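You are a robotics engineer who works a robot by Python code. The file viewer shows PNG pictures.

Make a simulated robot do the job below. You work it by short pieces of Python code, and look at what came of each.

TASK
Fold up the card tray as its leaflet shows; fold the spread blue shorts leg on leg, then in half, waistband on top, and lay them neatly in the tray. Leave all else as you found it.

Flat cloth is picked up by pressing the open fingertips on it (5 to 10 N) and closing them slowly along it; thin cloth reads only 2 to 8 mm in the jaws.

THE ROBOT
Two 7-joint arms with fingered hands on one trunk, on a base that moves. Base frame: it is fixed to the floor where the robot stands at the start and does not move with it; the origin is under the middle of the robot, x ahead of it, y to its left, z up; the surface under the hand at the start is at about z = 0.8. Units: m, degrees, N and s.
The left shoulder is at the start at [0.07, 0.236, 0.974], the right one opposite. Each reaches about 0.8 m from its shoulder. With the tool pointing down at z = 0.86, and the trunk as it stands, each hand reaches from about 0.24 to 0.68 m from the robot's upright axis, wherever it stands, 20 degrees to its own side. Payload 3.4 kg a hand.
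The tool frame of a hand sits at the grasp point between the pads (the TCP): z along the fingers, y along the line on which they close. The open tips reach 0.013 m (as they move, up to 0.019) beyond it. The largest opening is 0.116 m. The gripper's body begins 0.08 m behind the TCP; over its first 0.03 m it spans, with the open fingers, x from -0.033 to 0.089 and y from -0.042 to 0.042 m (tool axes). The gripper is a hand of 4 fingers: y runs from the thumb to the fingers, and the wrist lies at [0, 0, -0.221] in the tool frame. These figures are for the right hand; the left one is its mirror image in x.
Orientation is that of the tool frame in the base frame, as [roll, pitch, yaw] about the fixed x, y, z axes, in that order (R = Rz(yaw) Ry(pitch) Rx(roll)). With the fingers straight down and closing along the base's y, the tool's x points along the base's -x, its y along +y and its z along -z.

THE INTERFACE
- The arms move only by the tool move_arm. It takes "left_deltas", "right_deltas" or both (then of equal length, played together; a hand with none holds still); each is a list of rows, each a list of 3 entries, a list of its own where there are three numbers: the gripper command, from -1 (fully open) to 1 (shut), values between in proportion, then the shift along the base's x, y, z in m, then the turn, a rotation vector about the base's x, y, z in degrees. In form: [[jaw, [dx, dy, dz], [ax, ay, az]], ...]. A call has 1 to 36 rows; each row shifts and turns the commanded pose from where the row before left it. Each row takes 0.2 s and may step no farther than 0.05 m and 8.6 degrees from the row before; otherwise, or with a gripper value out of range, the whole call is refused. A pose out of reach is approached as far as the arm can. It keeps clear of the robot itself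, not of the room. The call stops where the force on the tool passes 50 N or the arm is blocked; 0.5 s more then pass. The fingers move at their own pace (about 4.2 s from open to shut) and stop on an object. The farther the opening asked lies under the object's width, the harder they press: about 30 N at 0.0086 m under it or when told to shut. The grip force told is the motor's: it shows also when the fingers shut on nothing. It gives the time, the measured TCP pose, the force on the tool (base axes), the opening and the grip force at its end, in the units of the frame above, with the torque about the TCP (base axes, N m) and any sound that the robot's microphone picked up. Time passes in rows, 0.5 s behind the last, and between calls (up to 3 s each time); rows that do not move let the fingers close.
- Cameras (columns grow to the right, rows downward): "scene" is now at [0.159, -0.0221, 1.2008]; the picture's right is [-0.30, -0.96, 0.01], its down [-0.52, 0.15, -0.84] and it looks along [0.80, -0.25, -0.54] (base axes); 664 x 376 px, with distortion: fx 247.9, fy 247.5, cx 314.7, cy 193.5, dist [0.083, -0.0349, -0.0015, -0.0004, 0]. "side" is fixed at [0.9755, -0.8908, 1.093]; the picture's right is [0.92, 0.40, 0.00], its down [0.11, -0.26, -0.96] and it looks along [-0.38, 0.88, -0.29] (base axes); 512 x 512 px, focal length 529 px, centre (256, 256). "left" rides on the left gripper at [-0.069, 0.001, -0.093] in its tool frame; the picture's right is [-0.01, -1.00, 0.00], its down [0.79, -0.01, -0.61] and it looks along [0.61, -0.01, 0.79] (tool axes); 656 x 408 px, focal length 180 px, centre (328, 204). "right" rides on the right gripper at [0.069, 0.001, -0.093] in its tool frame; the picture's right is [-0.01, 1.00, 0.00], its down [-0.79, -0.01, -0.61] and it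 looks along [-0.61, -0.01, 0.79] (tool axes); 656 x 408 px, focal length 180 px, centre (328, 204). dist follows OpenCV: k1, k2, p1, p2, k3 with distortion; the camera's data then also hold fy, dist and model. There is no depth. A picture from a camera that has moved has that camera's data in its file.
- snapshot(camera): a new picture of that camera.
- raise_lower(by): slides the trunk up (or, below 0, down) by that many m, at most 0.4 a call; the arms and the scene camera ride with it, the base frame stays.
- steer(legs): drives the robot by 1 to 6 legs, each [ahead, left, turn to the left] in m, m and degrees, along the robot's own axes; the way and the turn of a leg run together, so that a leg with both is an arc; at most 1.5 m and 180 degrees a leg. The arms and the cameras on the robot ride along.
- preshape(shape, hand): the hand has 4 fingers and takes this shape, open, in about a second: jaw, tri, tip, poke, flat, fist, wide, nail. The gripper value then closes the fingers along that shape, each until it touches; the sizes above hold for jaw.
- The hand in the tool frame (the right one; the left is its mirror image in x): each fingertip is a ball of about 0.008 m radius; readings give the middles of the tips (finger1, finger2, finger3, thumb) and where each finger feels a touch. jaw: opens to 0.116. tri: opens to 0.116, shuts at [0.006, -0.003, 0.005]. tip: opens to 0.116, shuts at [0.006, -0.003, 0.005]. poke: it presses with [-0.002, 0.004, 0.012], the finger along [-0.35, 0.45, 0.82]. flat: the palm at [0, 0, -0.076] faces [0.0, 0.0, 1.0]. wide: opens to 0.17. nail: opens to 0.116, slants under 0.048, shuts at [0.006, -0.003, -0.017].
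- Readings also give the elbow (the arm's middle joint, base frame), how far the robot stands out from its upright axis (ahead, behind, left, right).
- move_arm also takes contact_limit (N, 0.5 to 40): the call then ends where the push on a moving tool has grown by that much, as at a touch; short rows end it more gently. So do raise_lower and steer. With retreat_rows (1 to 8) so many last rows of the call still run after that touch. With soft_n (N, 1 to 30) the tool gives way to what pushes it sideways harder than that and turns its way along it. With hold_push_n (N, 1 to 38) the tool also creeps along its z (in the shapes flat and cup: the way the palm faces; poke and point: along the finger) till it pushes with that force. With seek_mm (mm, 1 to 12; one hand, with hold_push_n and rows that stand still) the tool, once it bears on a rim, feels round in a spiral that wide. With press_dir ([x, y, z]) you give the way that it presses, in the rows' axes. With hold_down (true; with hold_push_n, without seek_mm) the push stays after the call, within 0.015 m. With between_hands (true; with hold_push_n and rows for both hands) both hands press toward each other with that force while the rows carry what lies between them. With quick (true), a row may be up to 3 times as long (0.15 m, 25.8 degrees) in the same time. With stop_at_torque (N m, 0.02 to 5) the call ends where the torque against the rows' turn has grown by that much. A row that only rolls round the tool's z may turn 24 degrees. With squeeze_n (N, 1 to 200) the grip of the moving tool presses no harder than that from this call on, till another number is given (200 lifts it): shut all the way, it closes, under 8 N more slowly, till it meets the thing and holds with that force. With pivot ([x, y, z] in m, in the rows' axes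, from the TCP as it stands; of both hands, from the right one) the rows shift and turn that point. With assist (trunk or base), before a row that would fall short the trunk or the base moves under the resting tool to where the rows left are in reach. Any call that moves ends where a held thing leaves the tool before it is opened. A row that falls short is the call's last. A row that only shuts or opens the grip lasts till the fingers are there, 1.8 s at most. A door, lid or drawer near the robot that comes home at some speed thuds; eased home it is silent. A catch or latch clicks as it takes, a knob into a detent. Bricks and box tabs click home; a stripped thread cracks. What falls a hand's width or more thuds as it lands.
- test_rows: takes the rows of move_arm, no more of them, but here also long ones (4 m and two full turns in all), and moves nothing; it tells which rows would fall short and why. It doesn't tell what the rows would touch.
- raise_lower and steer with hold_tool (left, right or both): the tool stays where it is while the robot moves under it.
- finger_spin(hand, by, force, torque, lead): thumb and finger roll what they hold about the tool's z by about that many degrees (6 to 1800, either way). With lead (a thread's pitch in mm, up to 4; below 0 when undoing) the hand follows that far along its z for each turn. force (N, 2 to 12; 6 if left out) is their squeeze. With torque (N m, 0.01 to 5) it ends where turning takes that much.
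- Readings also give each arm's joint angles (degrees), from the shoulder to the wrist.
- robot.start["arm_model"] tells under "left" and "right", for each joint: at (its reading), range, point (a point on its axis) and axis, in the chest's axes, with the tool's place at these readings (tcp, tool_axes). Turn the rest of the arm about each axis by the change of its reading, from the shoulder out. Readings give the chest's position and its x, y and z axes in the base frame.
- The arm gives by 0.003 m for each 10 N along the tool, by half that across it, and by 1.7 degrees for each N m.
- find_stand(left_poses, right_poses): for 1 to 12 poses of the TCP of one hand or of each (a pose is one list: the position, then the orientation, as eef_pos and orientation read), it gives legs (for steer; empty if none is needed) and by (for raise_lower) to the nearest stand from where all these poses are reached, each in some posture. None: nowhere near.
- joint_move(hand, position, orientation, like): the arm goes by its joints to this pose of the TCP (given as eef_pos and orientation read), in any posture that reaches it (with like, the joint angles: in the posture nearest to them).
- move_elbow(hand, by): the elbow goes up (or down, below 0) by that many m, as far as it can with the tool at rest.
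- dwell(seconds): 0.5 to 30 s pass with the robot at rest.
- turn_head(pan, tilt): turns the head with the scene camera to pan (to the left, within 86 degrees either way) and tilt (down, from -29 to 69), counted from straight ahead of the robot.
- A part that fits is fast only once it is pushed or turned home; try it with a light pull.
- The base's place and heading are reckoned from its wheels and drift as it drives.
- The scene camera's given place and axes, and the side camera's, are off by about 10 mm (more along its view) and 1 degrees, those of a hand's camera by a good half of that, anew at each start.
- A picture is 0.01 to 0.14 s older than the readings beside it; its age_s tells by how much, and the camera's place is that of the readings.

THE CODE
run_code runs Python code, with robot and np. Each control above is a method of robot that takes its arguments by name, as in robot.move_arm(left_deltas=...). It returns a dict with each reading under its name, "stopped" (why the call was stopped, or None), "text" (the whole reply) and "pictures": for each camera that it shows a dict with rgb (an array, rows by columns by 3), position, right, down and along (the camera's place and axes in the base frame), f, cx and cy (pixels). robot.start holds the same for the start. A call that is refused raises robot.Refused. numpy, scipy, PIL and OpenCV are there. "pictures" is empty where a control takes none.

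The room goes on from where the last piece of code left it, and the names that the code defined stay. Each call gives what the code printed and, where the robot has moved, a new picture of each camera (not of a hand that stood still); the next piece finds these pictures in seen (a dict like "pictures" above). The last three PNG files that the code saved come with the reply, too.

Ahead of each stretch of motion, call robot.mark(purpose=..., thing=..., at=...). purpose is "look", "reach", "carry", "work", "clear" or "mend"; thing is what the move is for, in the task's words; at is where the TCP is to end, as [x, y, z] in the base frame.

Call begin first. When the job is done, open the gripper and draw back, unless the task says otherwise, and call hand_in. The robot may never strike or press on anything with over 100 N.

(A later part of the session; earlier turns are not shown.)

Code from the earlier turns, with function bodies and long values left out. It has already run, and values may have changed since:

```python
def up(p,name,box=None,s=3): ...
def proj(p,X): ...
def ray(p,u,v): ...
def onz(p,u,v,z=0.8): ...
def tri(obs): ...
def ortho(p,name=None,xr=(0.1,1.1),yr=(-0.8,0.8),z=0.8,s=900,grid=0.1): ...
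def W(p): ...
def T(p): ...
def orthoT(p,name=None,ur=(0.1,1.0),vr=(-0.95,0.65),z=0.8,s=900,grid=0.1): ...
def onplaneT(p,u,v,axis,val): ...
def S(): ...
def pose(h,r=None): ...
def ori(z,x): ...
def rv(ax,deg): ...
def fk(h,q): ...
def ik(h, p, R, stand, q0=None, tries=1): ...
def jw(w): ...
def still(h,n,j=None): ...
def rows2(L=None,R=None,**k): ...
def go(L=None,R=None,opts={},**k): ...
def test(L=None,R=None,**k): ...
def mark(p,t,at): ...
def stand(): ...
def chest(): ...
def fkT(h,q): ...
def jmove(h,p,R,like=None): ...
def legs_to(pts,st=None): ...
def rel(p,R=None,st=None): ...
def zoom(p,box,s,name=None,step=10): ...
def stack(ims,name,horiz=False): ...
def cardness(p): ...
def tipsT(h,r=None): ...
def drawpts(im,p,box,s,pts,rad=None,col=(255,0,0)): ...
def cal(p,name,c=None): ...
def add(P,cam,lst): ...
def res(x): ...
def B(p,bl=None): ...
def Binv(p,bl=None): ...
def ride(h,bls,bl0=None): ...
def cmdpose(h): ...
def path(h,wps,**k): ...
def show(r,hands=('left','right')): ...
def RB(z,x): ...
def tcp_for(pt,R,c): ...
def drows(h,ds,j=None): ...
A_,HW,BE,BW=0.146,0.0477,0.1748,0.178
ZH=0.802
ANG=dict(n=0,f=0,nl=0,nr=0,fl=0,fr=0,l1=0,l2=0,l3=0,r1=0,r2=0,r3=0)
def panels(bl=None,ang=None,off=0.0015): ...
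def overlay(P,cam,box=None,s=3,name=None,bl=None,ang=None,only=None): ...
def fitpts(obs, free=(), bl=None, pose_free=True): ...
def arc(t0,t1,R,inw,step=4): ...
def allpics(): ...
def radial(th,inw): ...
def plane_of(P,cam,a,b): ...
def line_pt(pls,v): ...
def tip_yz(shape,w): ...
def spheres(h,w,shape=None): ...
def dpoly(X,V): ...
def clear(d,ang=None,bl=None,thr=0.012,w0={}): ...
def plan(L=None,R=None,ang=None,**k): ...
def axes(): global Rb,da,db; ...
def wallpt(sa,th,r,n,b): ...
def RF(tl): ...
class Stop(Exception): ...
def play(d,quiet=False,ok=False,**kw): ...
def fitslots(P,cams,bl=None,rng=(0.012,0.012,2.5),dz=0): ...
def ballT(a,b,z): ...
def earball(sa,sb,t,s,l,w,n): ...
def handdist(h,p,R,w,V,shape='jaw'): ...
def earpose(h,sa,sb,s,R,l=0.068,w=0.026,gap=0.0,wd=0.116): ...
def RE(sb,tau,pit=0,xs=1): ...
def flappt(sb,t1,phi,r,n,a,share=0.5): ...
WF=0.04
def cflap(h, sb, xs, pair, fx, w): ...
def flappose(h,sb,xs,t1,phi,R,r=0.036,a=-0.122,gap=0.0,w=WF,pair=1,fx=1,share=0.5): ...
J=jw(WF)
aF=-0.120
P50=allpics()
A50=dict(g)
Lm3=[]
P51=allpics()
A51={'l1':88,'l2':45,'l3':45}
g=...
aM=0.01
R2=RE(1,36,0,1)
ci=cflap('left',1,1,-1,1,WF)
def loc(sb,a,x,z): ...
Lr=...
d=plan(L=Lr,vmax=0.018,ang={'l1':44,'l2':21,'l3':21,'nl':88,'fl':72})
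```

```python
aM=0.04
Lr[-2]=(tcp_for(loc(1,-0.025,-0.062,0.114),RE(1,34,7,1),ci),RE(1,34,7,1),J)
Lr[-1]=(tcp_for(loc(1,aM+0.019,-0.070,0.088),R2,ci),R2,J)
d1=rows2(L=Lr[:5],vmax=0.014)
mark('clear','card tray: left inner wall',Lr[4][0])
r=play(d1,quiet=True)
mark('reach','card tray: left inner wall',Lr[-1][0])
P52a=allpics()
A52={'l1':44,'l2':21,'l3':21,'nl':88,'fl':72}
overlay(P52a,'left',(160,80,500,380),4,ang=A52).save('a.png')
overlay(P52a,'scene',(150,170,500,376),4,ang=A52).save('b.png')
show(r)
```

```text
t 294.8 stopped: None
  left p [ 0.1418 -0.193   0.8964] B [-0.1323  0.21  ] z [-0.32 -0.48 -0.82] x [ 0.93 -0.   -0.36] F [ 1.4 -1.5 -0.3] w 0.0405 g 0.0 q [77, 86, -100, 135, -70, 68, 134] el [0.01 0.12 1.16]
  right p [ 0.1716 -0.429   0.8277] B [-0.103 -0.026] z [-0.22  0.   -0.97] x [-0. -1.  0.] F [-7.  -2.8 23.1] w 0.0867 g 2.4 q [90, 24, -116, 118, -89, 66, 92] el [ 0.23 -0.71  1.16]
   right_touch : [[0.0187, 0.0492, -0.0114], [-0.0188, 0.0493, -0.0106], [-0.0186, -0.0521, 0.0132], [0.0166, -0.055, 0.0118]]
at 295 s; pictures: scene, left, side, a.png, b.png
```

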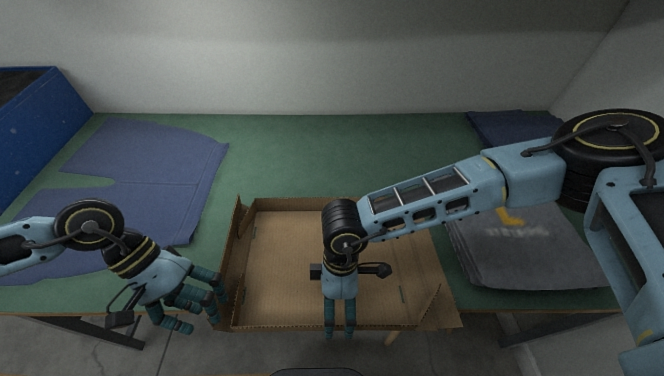

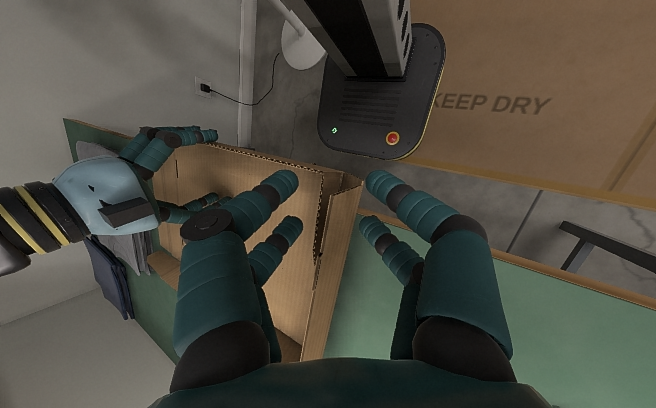

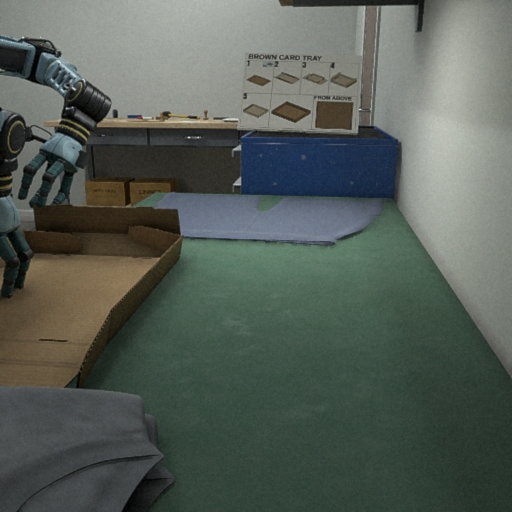

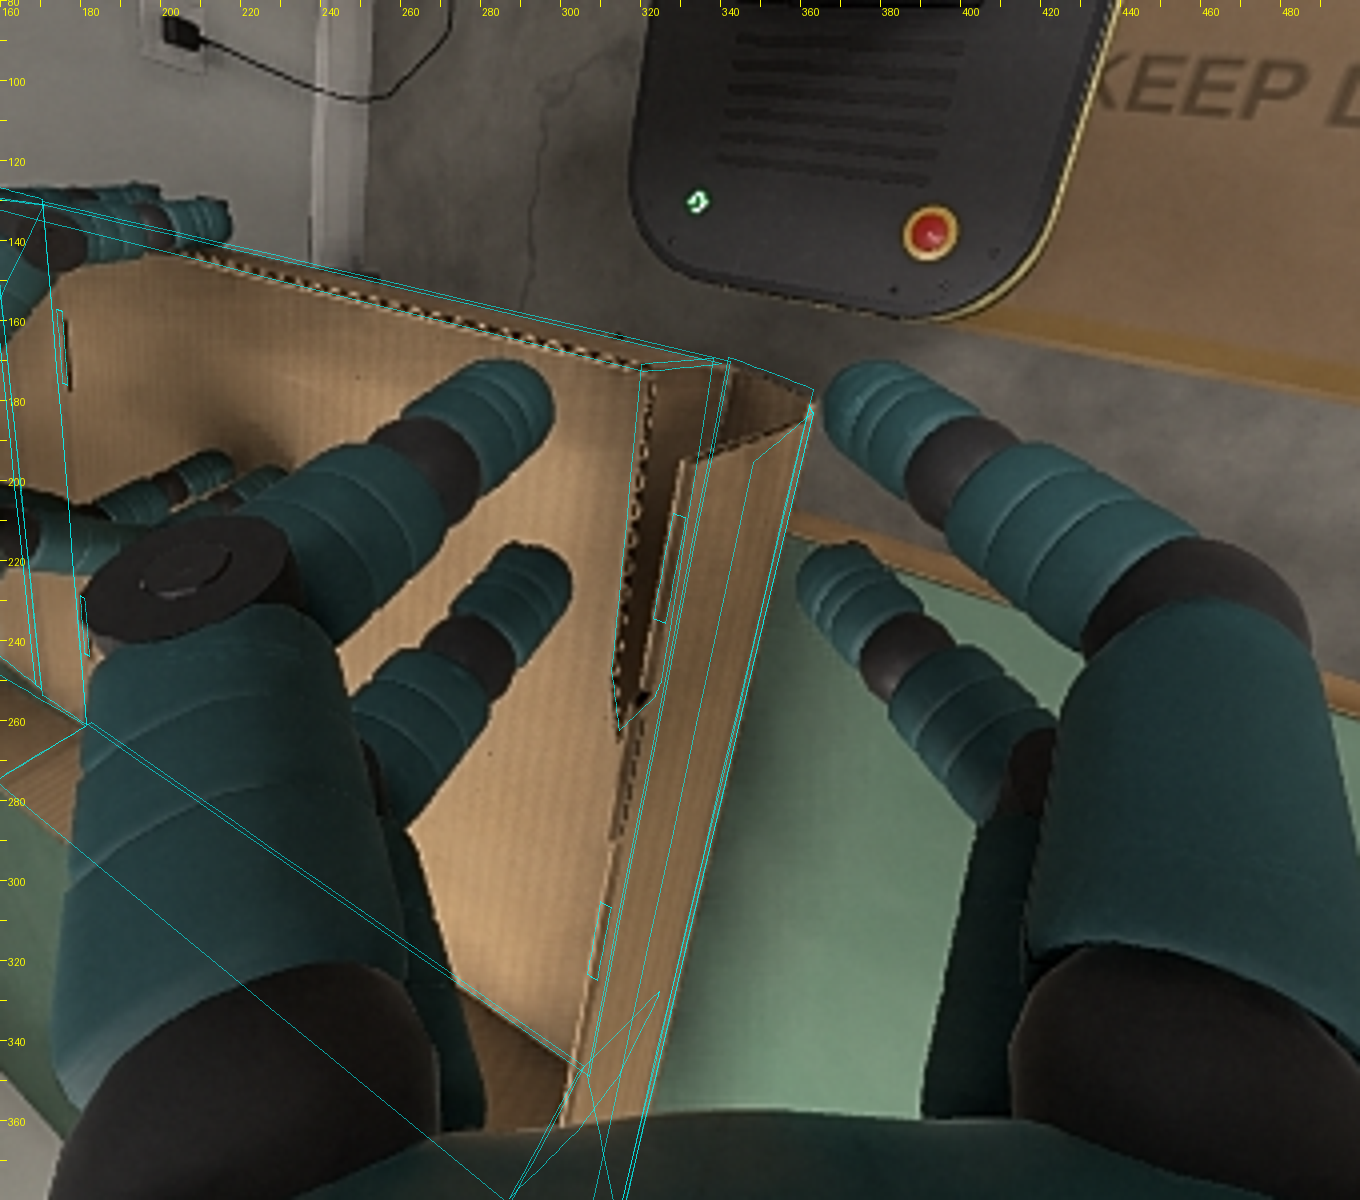

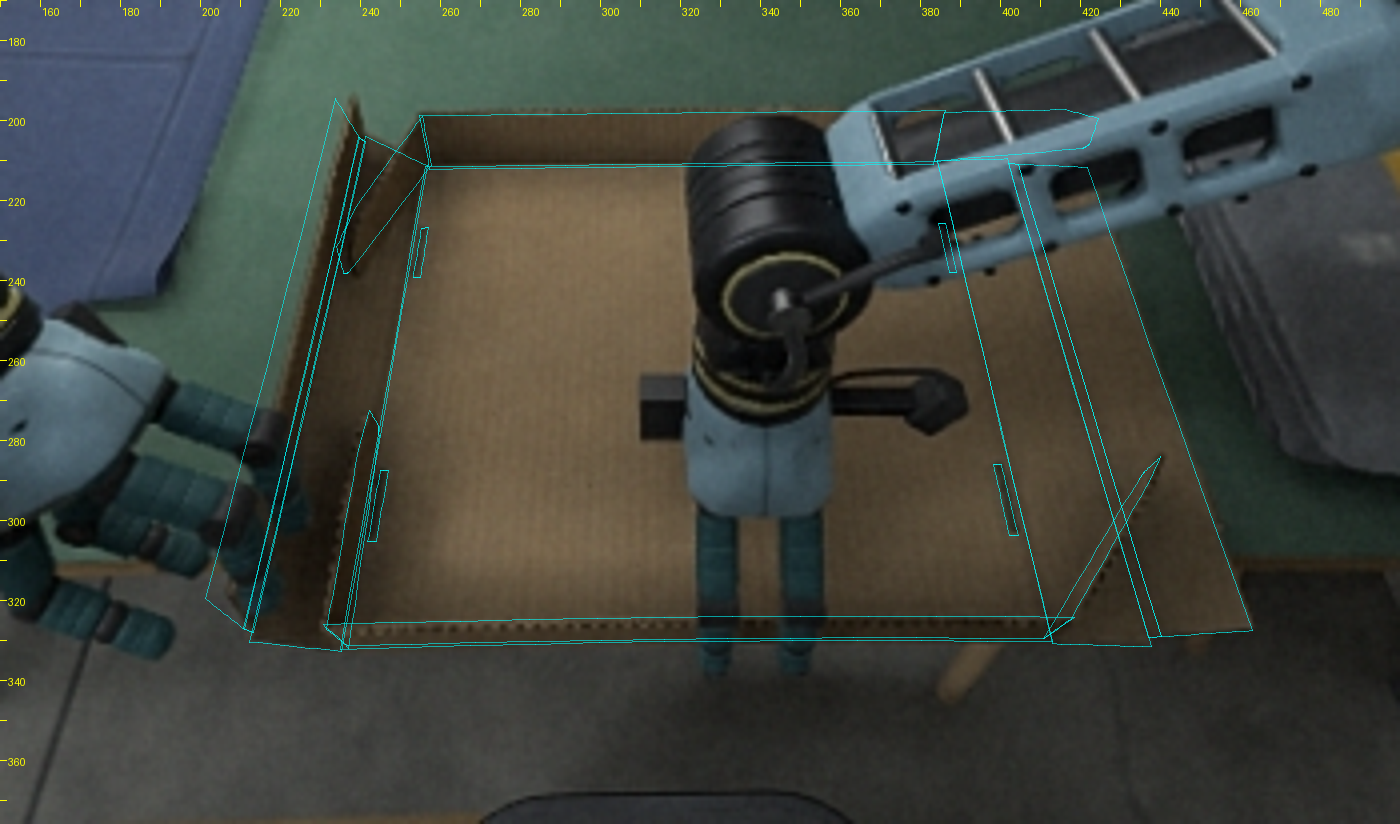

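```python
ANG.update({'l1':45,'l2':50,'l3':0,'nl':87,'fl':74,'n':88.5})
obs=[(P52a,'left','l3',3,329.5,195),(P52a,'left','l3',(2,3,None),300.5,358),(P52a,'scene','l3',2,237.5,194),(P52a,'scene','l1',3,213,330),(P52a,'left','l1',3,361,180)]
b,g=fitpts(obs,free=('l1','l2','l3'),pose_free=False)
b,g=fitpts(obs,free=('l1','l2'),pose_free=False);ANG.update({k:float(v) for k,v in g.items()})
t1r,phr=ANG['l1'],ANG['l2']
def locof(sb,X): q=Binv(X);return np.round([q[0],BW-sb*q[1],q[2]-ZH],4)
print(locof(1,flappt(1,t1r,phr,0.05,0,0,1)),locof(1,flappt(1,t1r,phr,0.032,0.009,0,1)))
pe,n_=flappose('left',1,1,t1r,phr,R2,r=0.032,a=aM+0.019,gap=0.008,pair=-1,share=1)
Lr2=[(tcp_for(loc(1,-0.085,-0.02,0.120),RE(1,31,15,1),ci),RE(1,31,15,1),J),(tcp_for(loc(1,-0.01,-0.052,0.114),RE(1,34,6,1),ci),RE(1,34,6,1),J),(tcp_for(loc(1,aM+0.012,-0.058,0.092),R2,ci),R2,J),(pe,R2,J)]
d=plan(L=Lr2,vmax=0.022)
```

```text
fit [ 0.2745 -0.4028  0.1015] {'l1': 47.8, 'l2': 47.7, 'l3': -1.9} res [ 1.5 -3.3  0.2  0.9 -0.1  0.4  0.2 -0.6 -3.2]
fit [ 0.2745 -0.4028  0.1015] {'l1': 47.8, 'l2': 46.0} res [ 1.5 -3.3  0.2  0.9 -0.1  0.4  0.2 -0.6 -3.2]
[ 0.     -0.0285  0.0919] [-0.     -0.0387  0.0746]
11 rows: ['every row is in reach']
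  near ('left', 'l3') min 8.0 mm at row 11 of 11, end 8.0
at 295 s; pictures: scene, side
```

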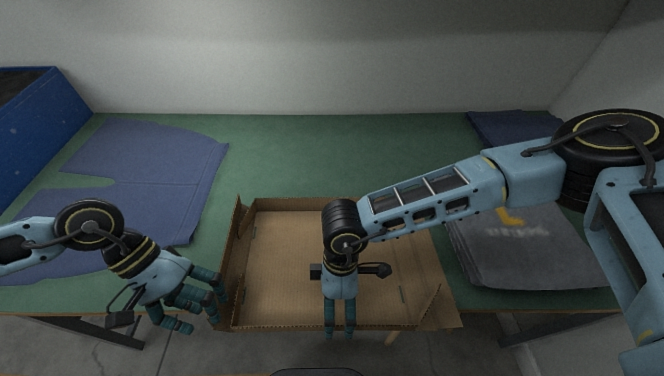

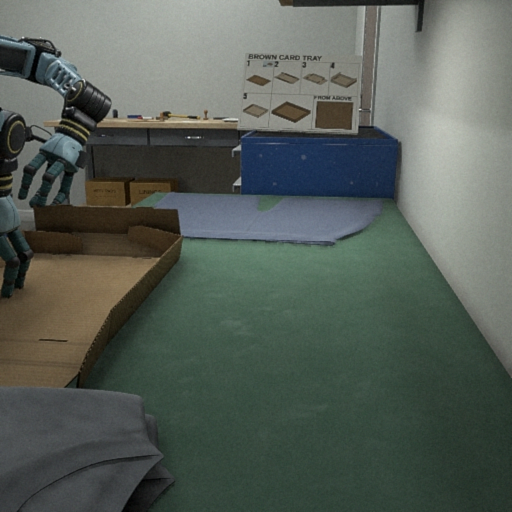

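```python
mark('reach','card tray: left inner wall',pe)
r=play(d,quiet=True)
def rollpose(h,sb,xs,t1,phi,c2,r,a,so=0.031,no=0.008,ni=0.0085):
    I=flappt(sb,t1,phi,r,ni,a,c2/phi);t=np.radians(t1)
    O=loc(sb,a,-so*np.cos(t)-no*np.sin(t),so*np.sin(t)-no*np.cos(t))
    dv=I-O;D=np.linalg.norm(dv);tau=np.degrees(np.arcsin(dv[2]/D));w=(D/2-0.007)/0.51
    R=RE(sb,tau,0,xs);return tcp_for((I+O)/2,R,[0,0,0.0045]),R,w,tau
Ls=[]
for t1,ph_ in ((50,48),(60,55),(70,62),(79,70)):
    Ls.append((flappose('left',1,1,t1,ph_,R2,r=0.032,a=aM+0.019,gap=-0.001,pair=-1,share=0.95)[0],R2,J))
for t1,ph_,c2,so in ((86,80,74,0.033),(88,92,84,0.030),(88,104,92,0.029)):
    p_,R_,w_,tau=rollpose('left',1,1,t1,ph_,c2,0.032,aM,so=so);print(t1,ph_,np.round(Binv(p_),4),round(w_,4),round(tau,1));Ls.append((p_,R_,J))
d=plan(L=Ls,vmax=0.009,wmax=4)
mark('work','card tray: left inner wall',Ls[-1][0])
r=play(d)
P53=allpics()
A53={'l1':88,'l2':90,'l3':10,'nl':90,'fl':92,'f':88}
print([locof(1,x) for x in tipsT('left')])
overlay(P53,'left',(160,80,500,380),4,ang=A53).save('a.png')
overlay(P53,'right',(60,200,480,380),3,ang=A53).save('b.png')
zoom(cal(P53['side'],'side'),(0,180,220,290),6,'c.png')
```

```text
86 80 [0.04   0.1701 0.8547] 0.0391 38.7
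88 92 [0.04   0.1665 0.8494] 0.0387 31.1
88 104 [0.04   0.1654 0.8453] 0.0366 24.0
15 rows: ['every row is in reach']
  near ('left', 'fl') min -8.5 mm at row 10 of 15, end -8.3
  near ('left', 'l1') min -4.7 mm at row 11 of 15, end -2.9
  near ('left', 'l2') min -9.5 mm at row 10 of 15, end -7.7
  near ('left', 'l3') min -9.3 mm at row 10 of 15, end -9.2
t 301.7 stopped: None
  left p [ 0.3136 -0.2371  0.8467] B [0.0394 0.1656] z [-0.   -0.41 -0.91] x [ 1.   -0.01  0.  ] F [0.5 1.5 5.3] w 0.0411 g 0.0 q [82, 59, -105, 111, -84, 53, 136] el [0.13 0.07 1.14]
   left_touch : [[-0.0191, 0.0263, 0.0117], None, None, None]
   right_touch : [[0.0187, 0.0486, -0.0109], [-0.0193, 0.0502, -0.0107], [-0.0193, -0.0512, 0.0137], [0.0158, -0.0546, 0.0114]]
[array([0.02  , 0.0396, 0.0516]), array([0.0578, 0.0406, 0.0528]), array([ 0.0585, -0.0107,  0.0286]), array([ 0.0208, -0.0116,  0.0297])]
at 302 s; pictures: scene, left, side, a.png, b.png, c.png
```

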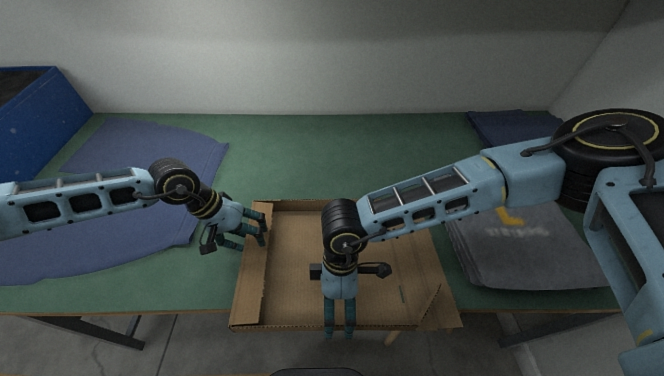

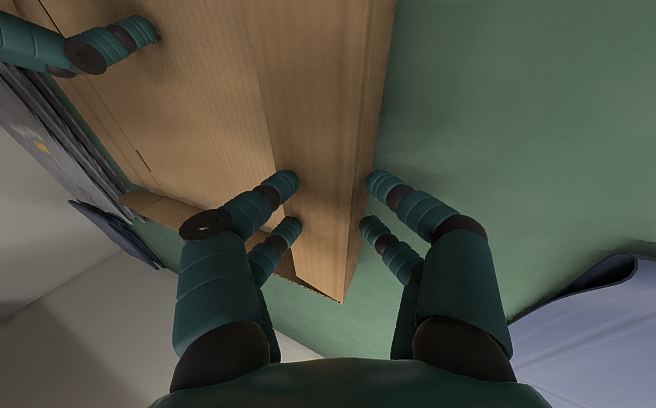

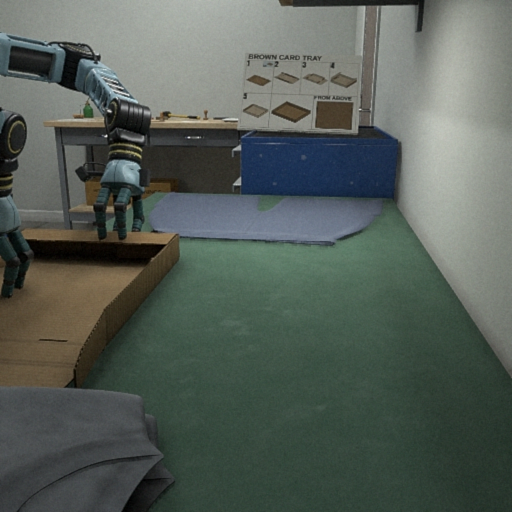

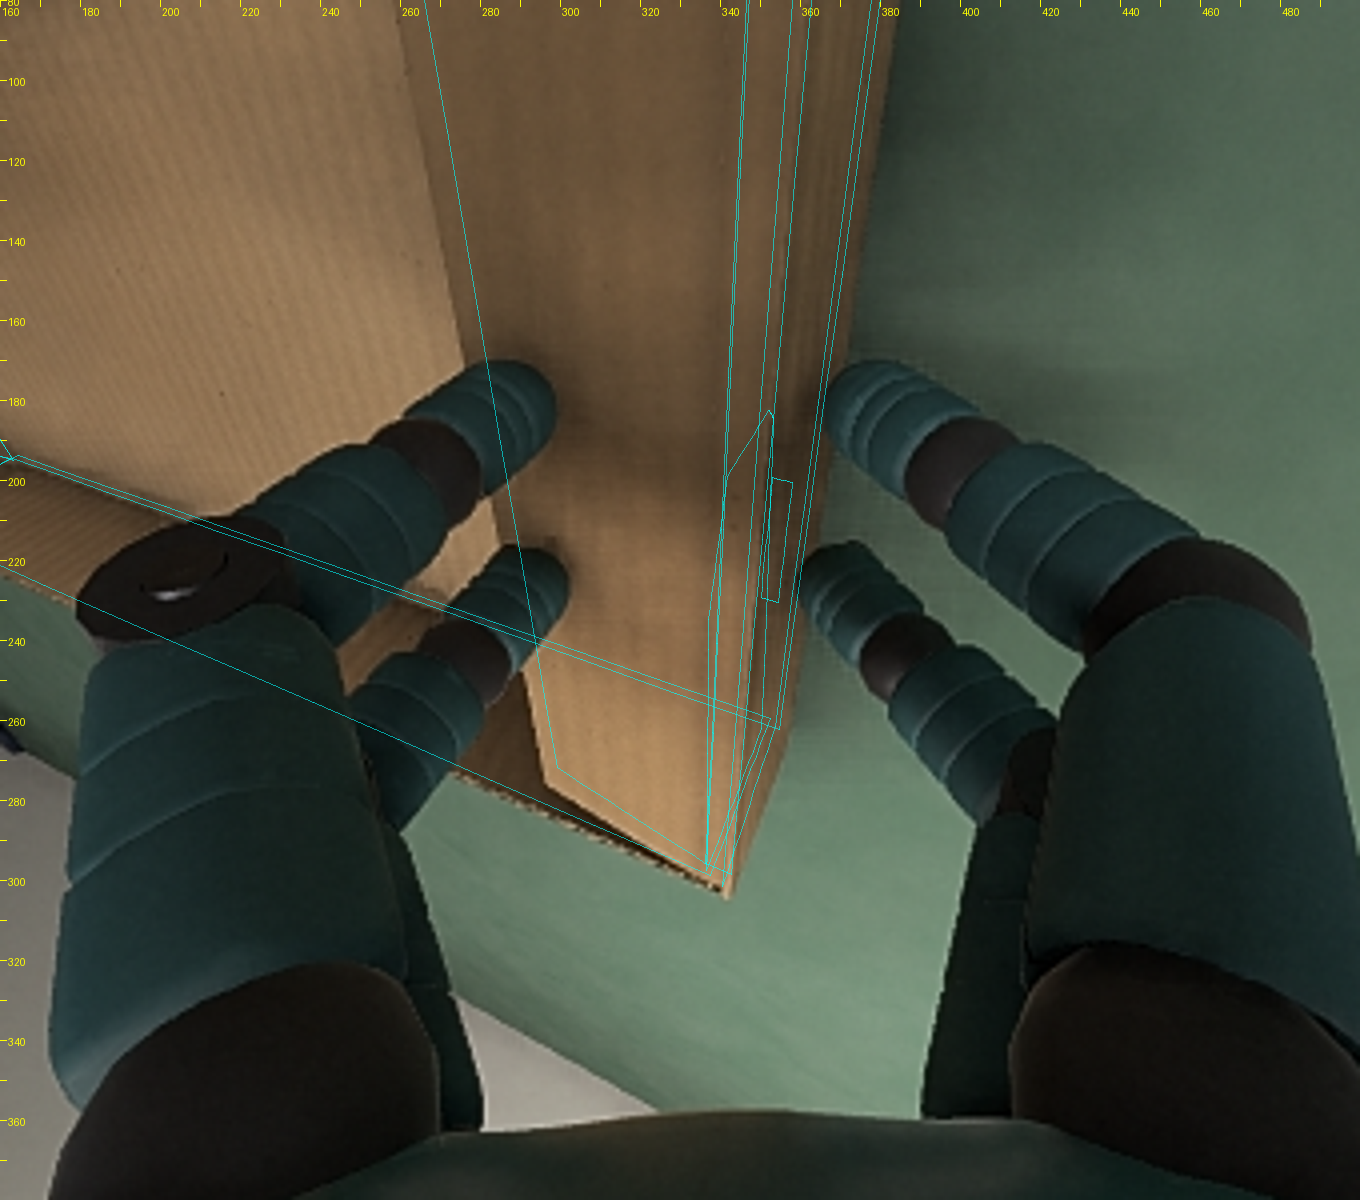

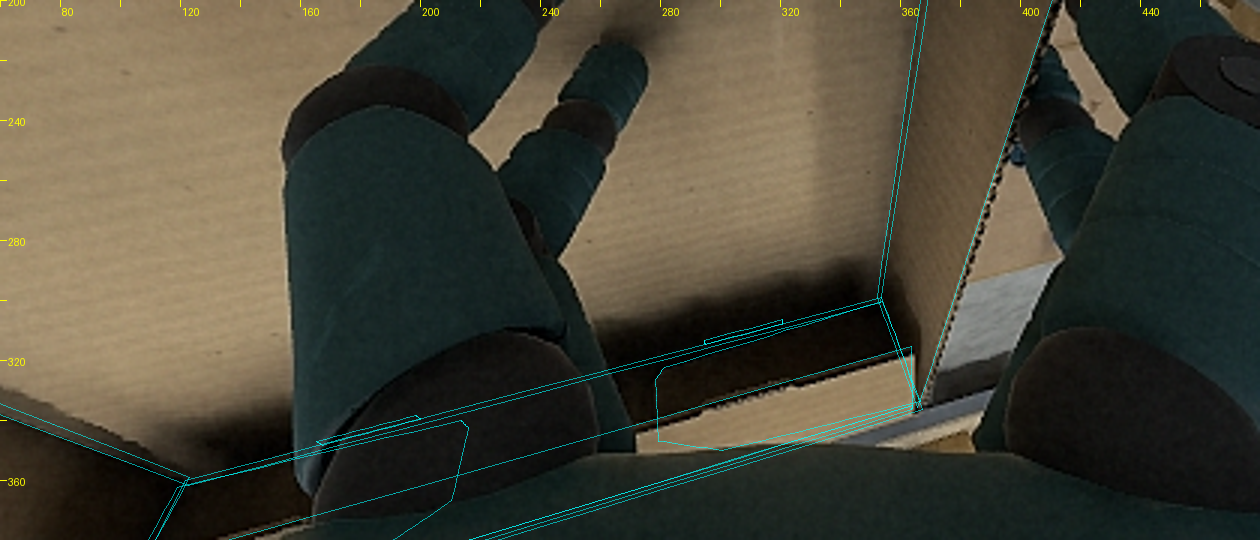

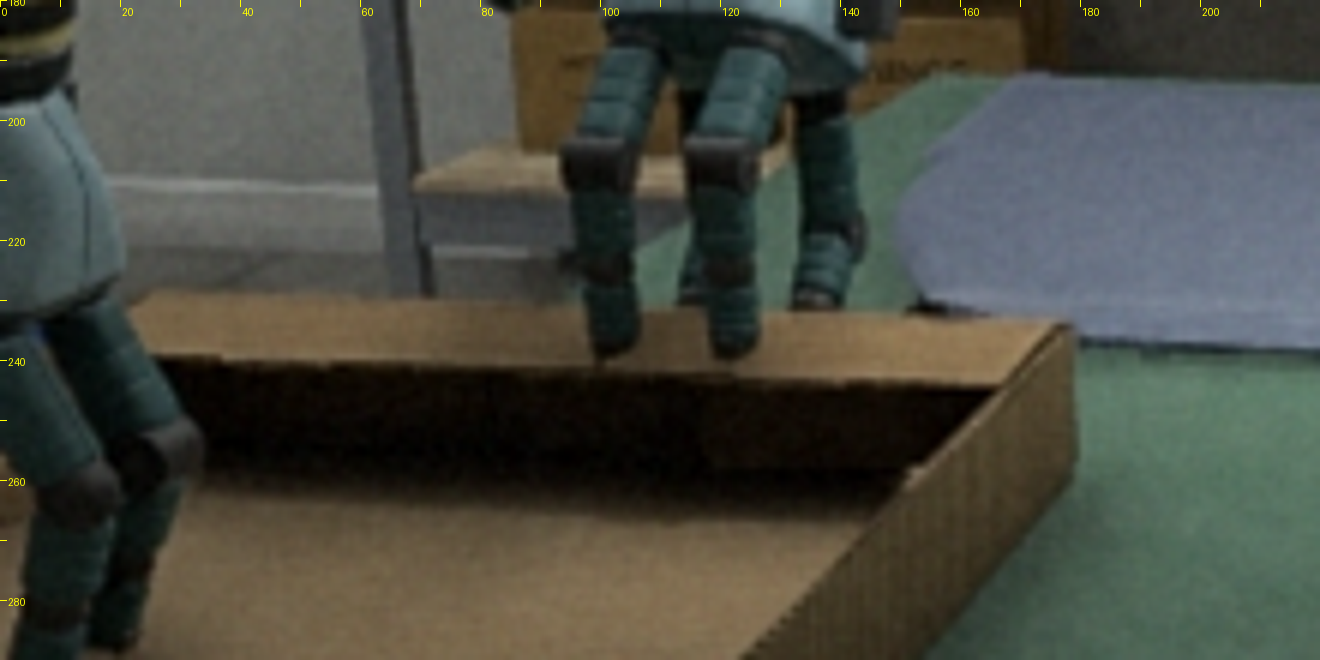

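```python
p=cal(P53['side'],'side')
for s in (90,95,100,105,110):
    Q=panels(None,{'f':88,'fl':s,'n':89,'nl':s});print(s,np.round(proj(p,W(Q['fl'][[1,2,3]])),1).tolist(),np.round(proj(p,W(Q['nl'][2])),1))
def bright(p,box,s,g=0.45,name=None):
    q=dict(p);q['rgb']=(255*(p['rgb']/255.)**g).astype(np.uint8);return zoom(q,box,s,name)
from scipy.ndimage import gaussian_filter
acc=np.mean([robot.snapshot(camera='side')['pictures']['side']['rgb'].astype(float) for _ in range(8)],0)
q=dict(p);q['rgb']=np.clip(acc*4,0,255).astype(np.uint8);zoom(q,(0,215,200,275),7,'a.png')
pr_=cal(P53['right'],'right');acc=np.mean([robot.snapshot(camera='right')['pictures']['right']['rgb'].astype(float) for _ in range(6)],0)
q=dict(pr_);q['rgb']=np.clip(acc*4,0,255).astype(np.uint8);zoom(q,(60,280,400,408),4,'b.png')
```

```text
90 [[121.9, 254.5], [119.8, 252.5], [119.3, 240.6]] [ 81.4 252.1]
95 [[120.4, 255.9], [118.2, 254.0], [117.7, 242.0]] [ 78.9 253.5]
100 [[119.3, 257.4], [117.0, 255.5], [116.5, 243.4]] [ 75.9 255. ]
105 [[118.7, 259.0], [116.3, 257.1], [115.8, 244.9]] [ 72.6 256.4]
110 [[118.5, 260.5], [116.1, 258.7], [115.5, 246.4]] [ 68.8 257.9]
at 302 s; pictures: a.png, b.png
```

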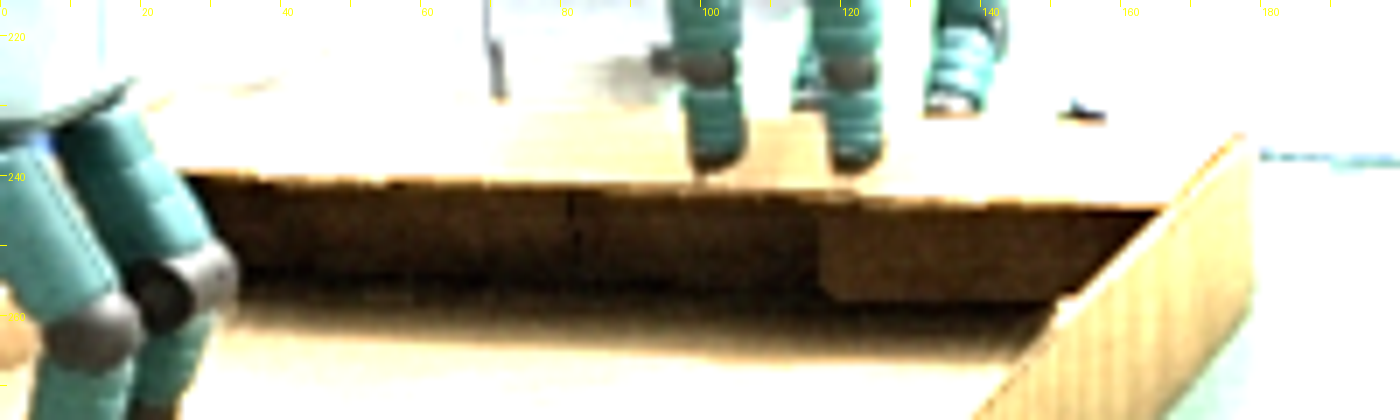

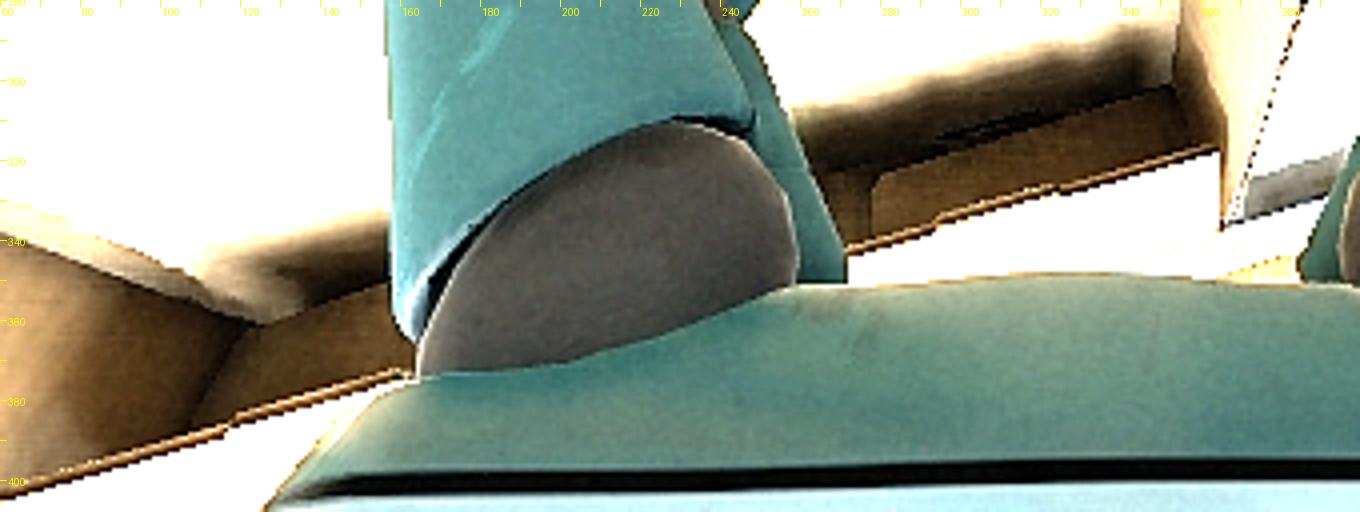

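```python
Ls=[]
for t1,ph_,c2,so in ((89,114,93,0.030),(89,123,93,0.030),(89,132,93,0.030),(89,141,93,0.030)):
    p_,R_,w_,tau=rollpose('left',1,1,t1,ph_,c2,0.032,aM,so=so);print(t1,ph_,np.round(Binv(p_),4),round(w_,4),round(tau,1));Ls.append((p_,R_,jw(w_)))
d=rows2(L=Ls,vmax=0.005,wmax=4.5,ease=False);print([round((1-x[0])*0.058,4) for x in d['left_deltas']])
mark('work','card tray: left inner wall',Ls[-1][0])
r=play(d,contact_limit=16,squeeze_n=20)
P54=allpics()
A54={'l1':89,'l2':90,'l3':48,'nl':90,'fl':92,'f':88}
print([locof(1,x) for x in tipsT('left')])
overlay(P54,'left',(160,80,500,380),4,ang=A54).save('a.png')
bright(cal(P54['right'],'right'),(60,200,480,408),3,name='b.png')
bright(cal(P54['side'],'side'),(0,180,220,290),6,name='c.png')
```

```text
89 114 [0.04   0.1643 0.8428] 0.0341 15.7
89 123 [0.04   0.1644 0.8404] 0.0319 10.1
89 132 [0.04   0.1649 0.838 ] 0.0294 4.3
89 141 [0.04   0.1658 0.8358] 0.0267 -1.6
[0.0341, 0.0319, 0.0319, 0.0294, 0.0267, 0.0267]
t 303.5 stopped: stopped in row 6 (left hand): the force on the tool changed by as much as was asked; the commanded pose now lies on the row's line, as far along as the tool got
  left p [ 0.3151 -0.239   0.8469] B [0.0409 0.1637] z [-0.   -0.11 -0.99] x [ 1.  0. -0.] F [-2.9  2.2  7.4] w 0.032 g 10.8 q [89, 47, -109, 111, -95, 66, 154] el [0.17 0.03 1.16]
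   left_touch : [[-0.0187, 0.0233, 0.0118], [0.0184, 0.0217, 0.0122], [0.0182, -0.0164, 0.0051], [-0.0189, -0.0156, 0.0043]]
   right_touch : [[0.0193, 0.0482, -0.012], [-0.0182, 0.0479, -0.011], [-0.02, -0.0536, 0.0129], None]
[array([0.0214, 0.0355, 0.0449]), array([0.0589, 0.0357, 0.0442]), array([ 0.0592, -0.0072,  0.0384]), array([ 0.022 , -0.0078,  0.039 ])]
at 304 s; pictures: scene, left, side, a.png, b.png, c.png
```

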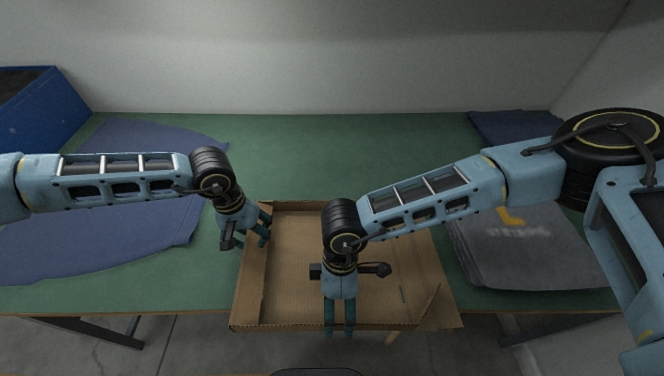

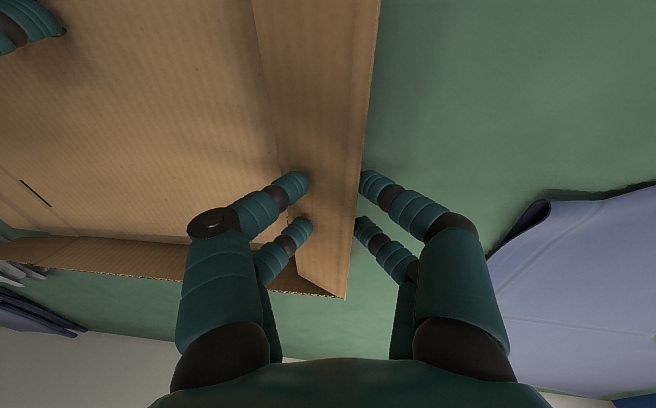

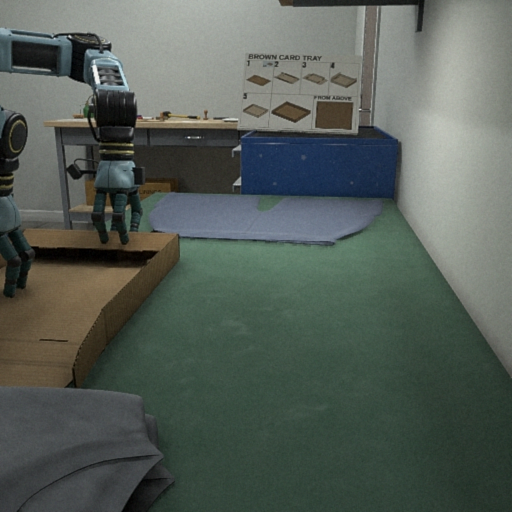

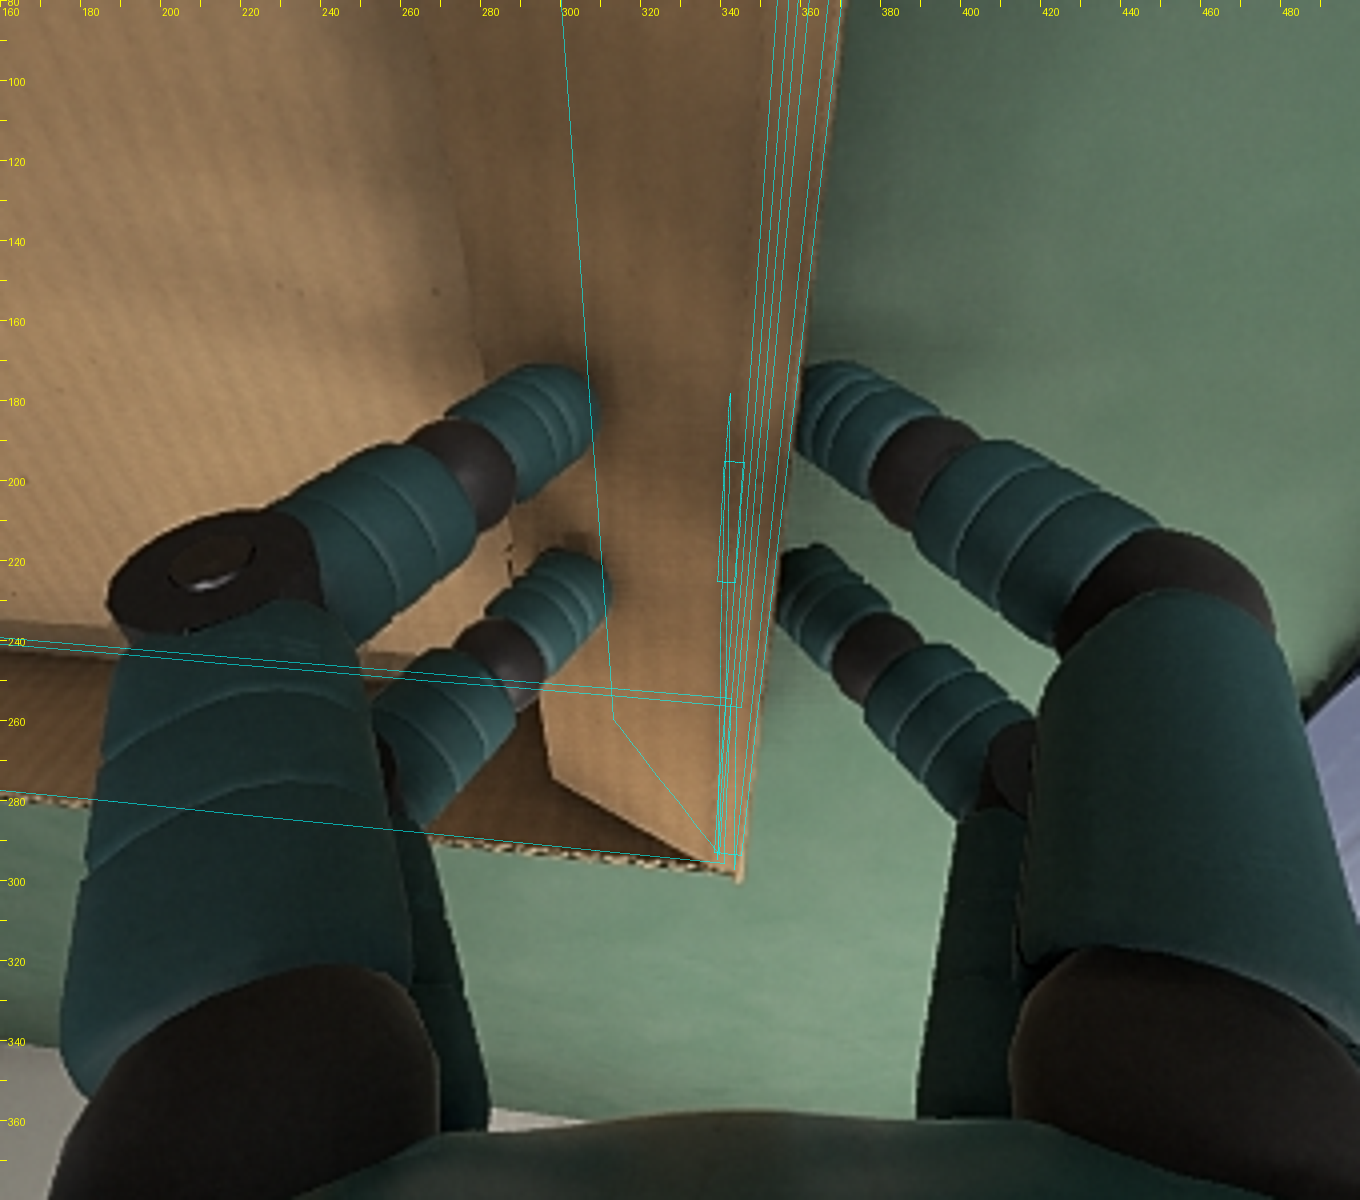

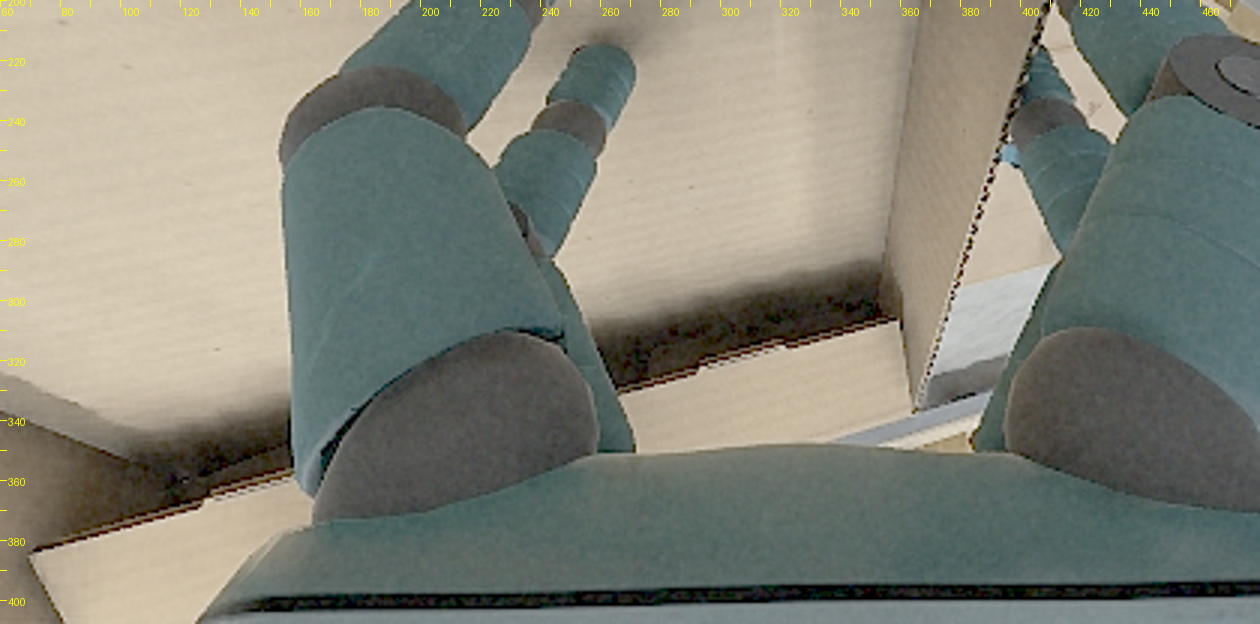

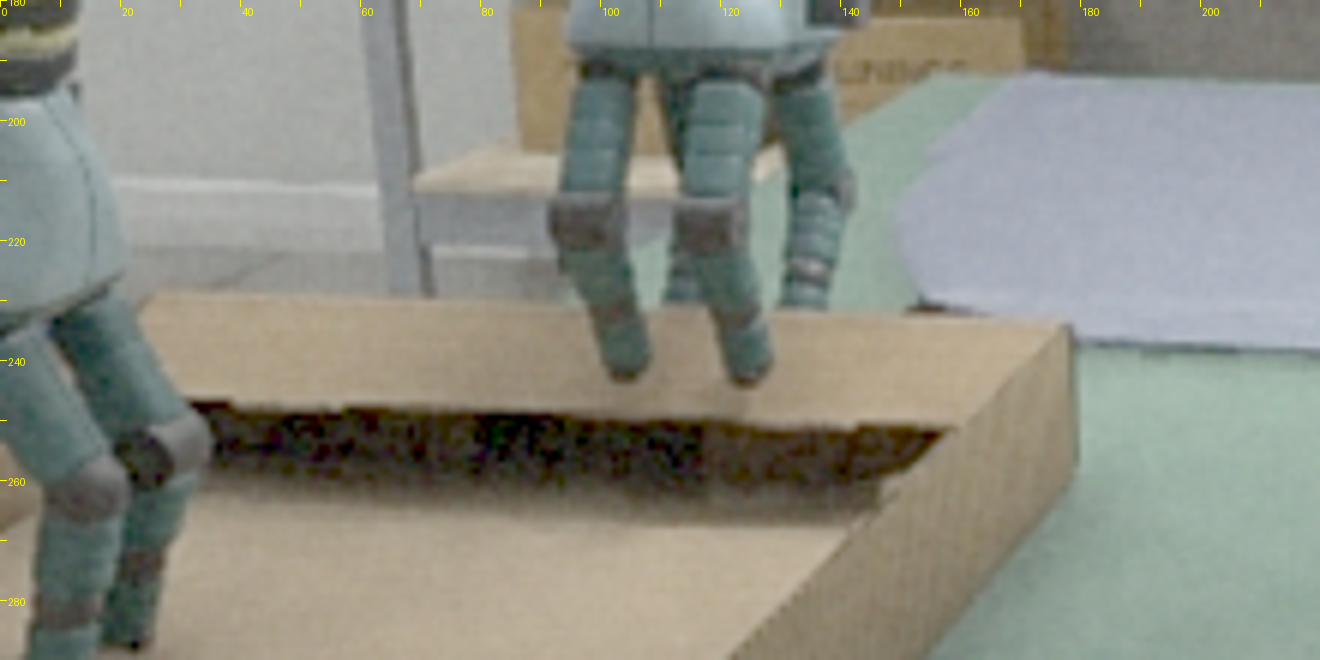

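```python
def avgpic(cam,n=10):
    ps=[robot.snapshot(camera=cam)['pictures'][cam] for _ in range(n)];q=dict(cal(ps[0],cam));q['f32']=np.mean([x['rgb'].astype(float) for x in ps],0);return q
def gain(q,g):
    z=dict(q);z['rgb']=(255*np.clip(q['f32']*g/255,0,1)**0.8).astype(np.uint8);return z
qs=avgpic('side',16);zoom(gain(qs,6),(60,225,200,275),10,'a.png')
qr=avgpic('right',10);zoom(gain(qr,6),(60,280,400,408),4,'b.png')
r=S();print(np.round(T(r['right_wrist_force']),1),np.round(Binv(tipsT('right')),4),r['right_touch'])
bl=fitslots(P54,['left','scene'],rng=(0.003,0.003,0.6))
overlay(P54,'scene',(150,170,500,376),4,ang={'l1':90,'l2':90,'l3':24,'f':90,'fl':100}).save('c.png')
```

```text
[-3.2 -1.6  3.5] [[-0.1555 -0.0439  0.8355]
 [-0.1538 -0.0064  0.837 ]
 [-0.0544 -0.0067  0.8128]
 [-0.0518 -0.0445  0.8116]] [[0.0193, 0.0482, -0.012], [-0.0182, 0.0479, -0.011], [-0.02, -0.0536, 0.0129], None]
slots fit [ 0.2776 -0.4019  0.4323] -0.9
at 304 s; pictures: a.png, b.png, c.png
```

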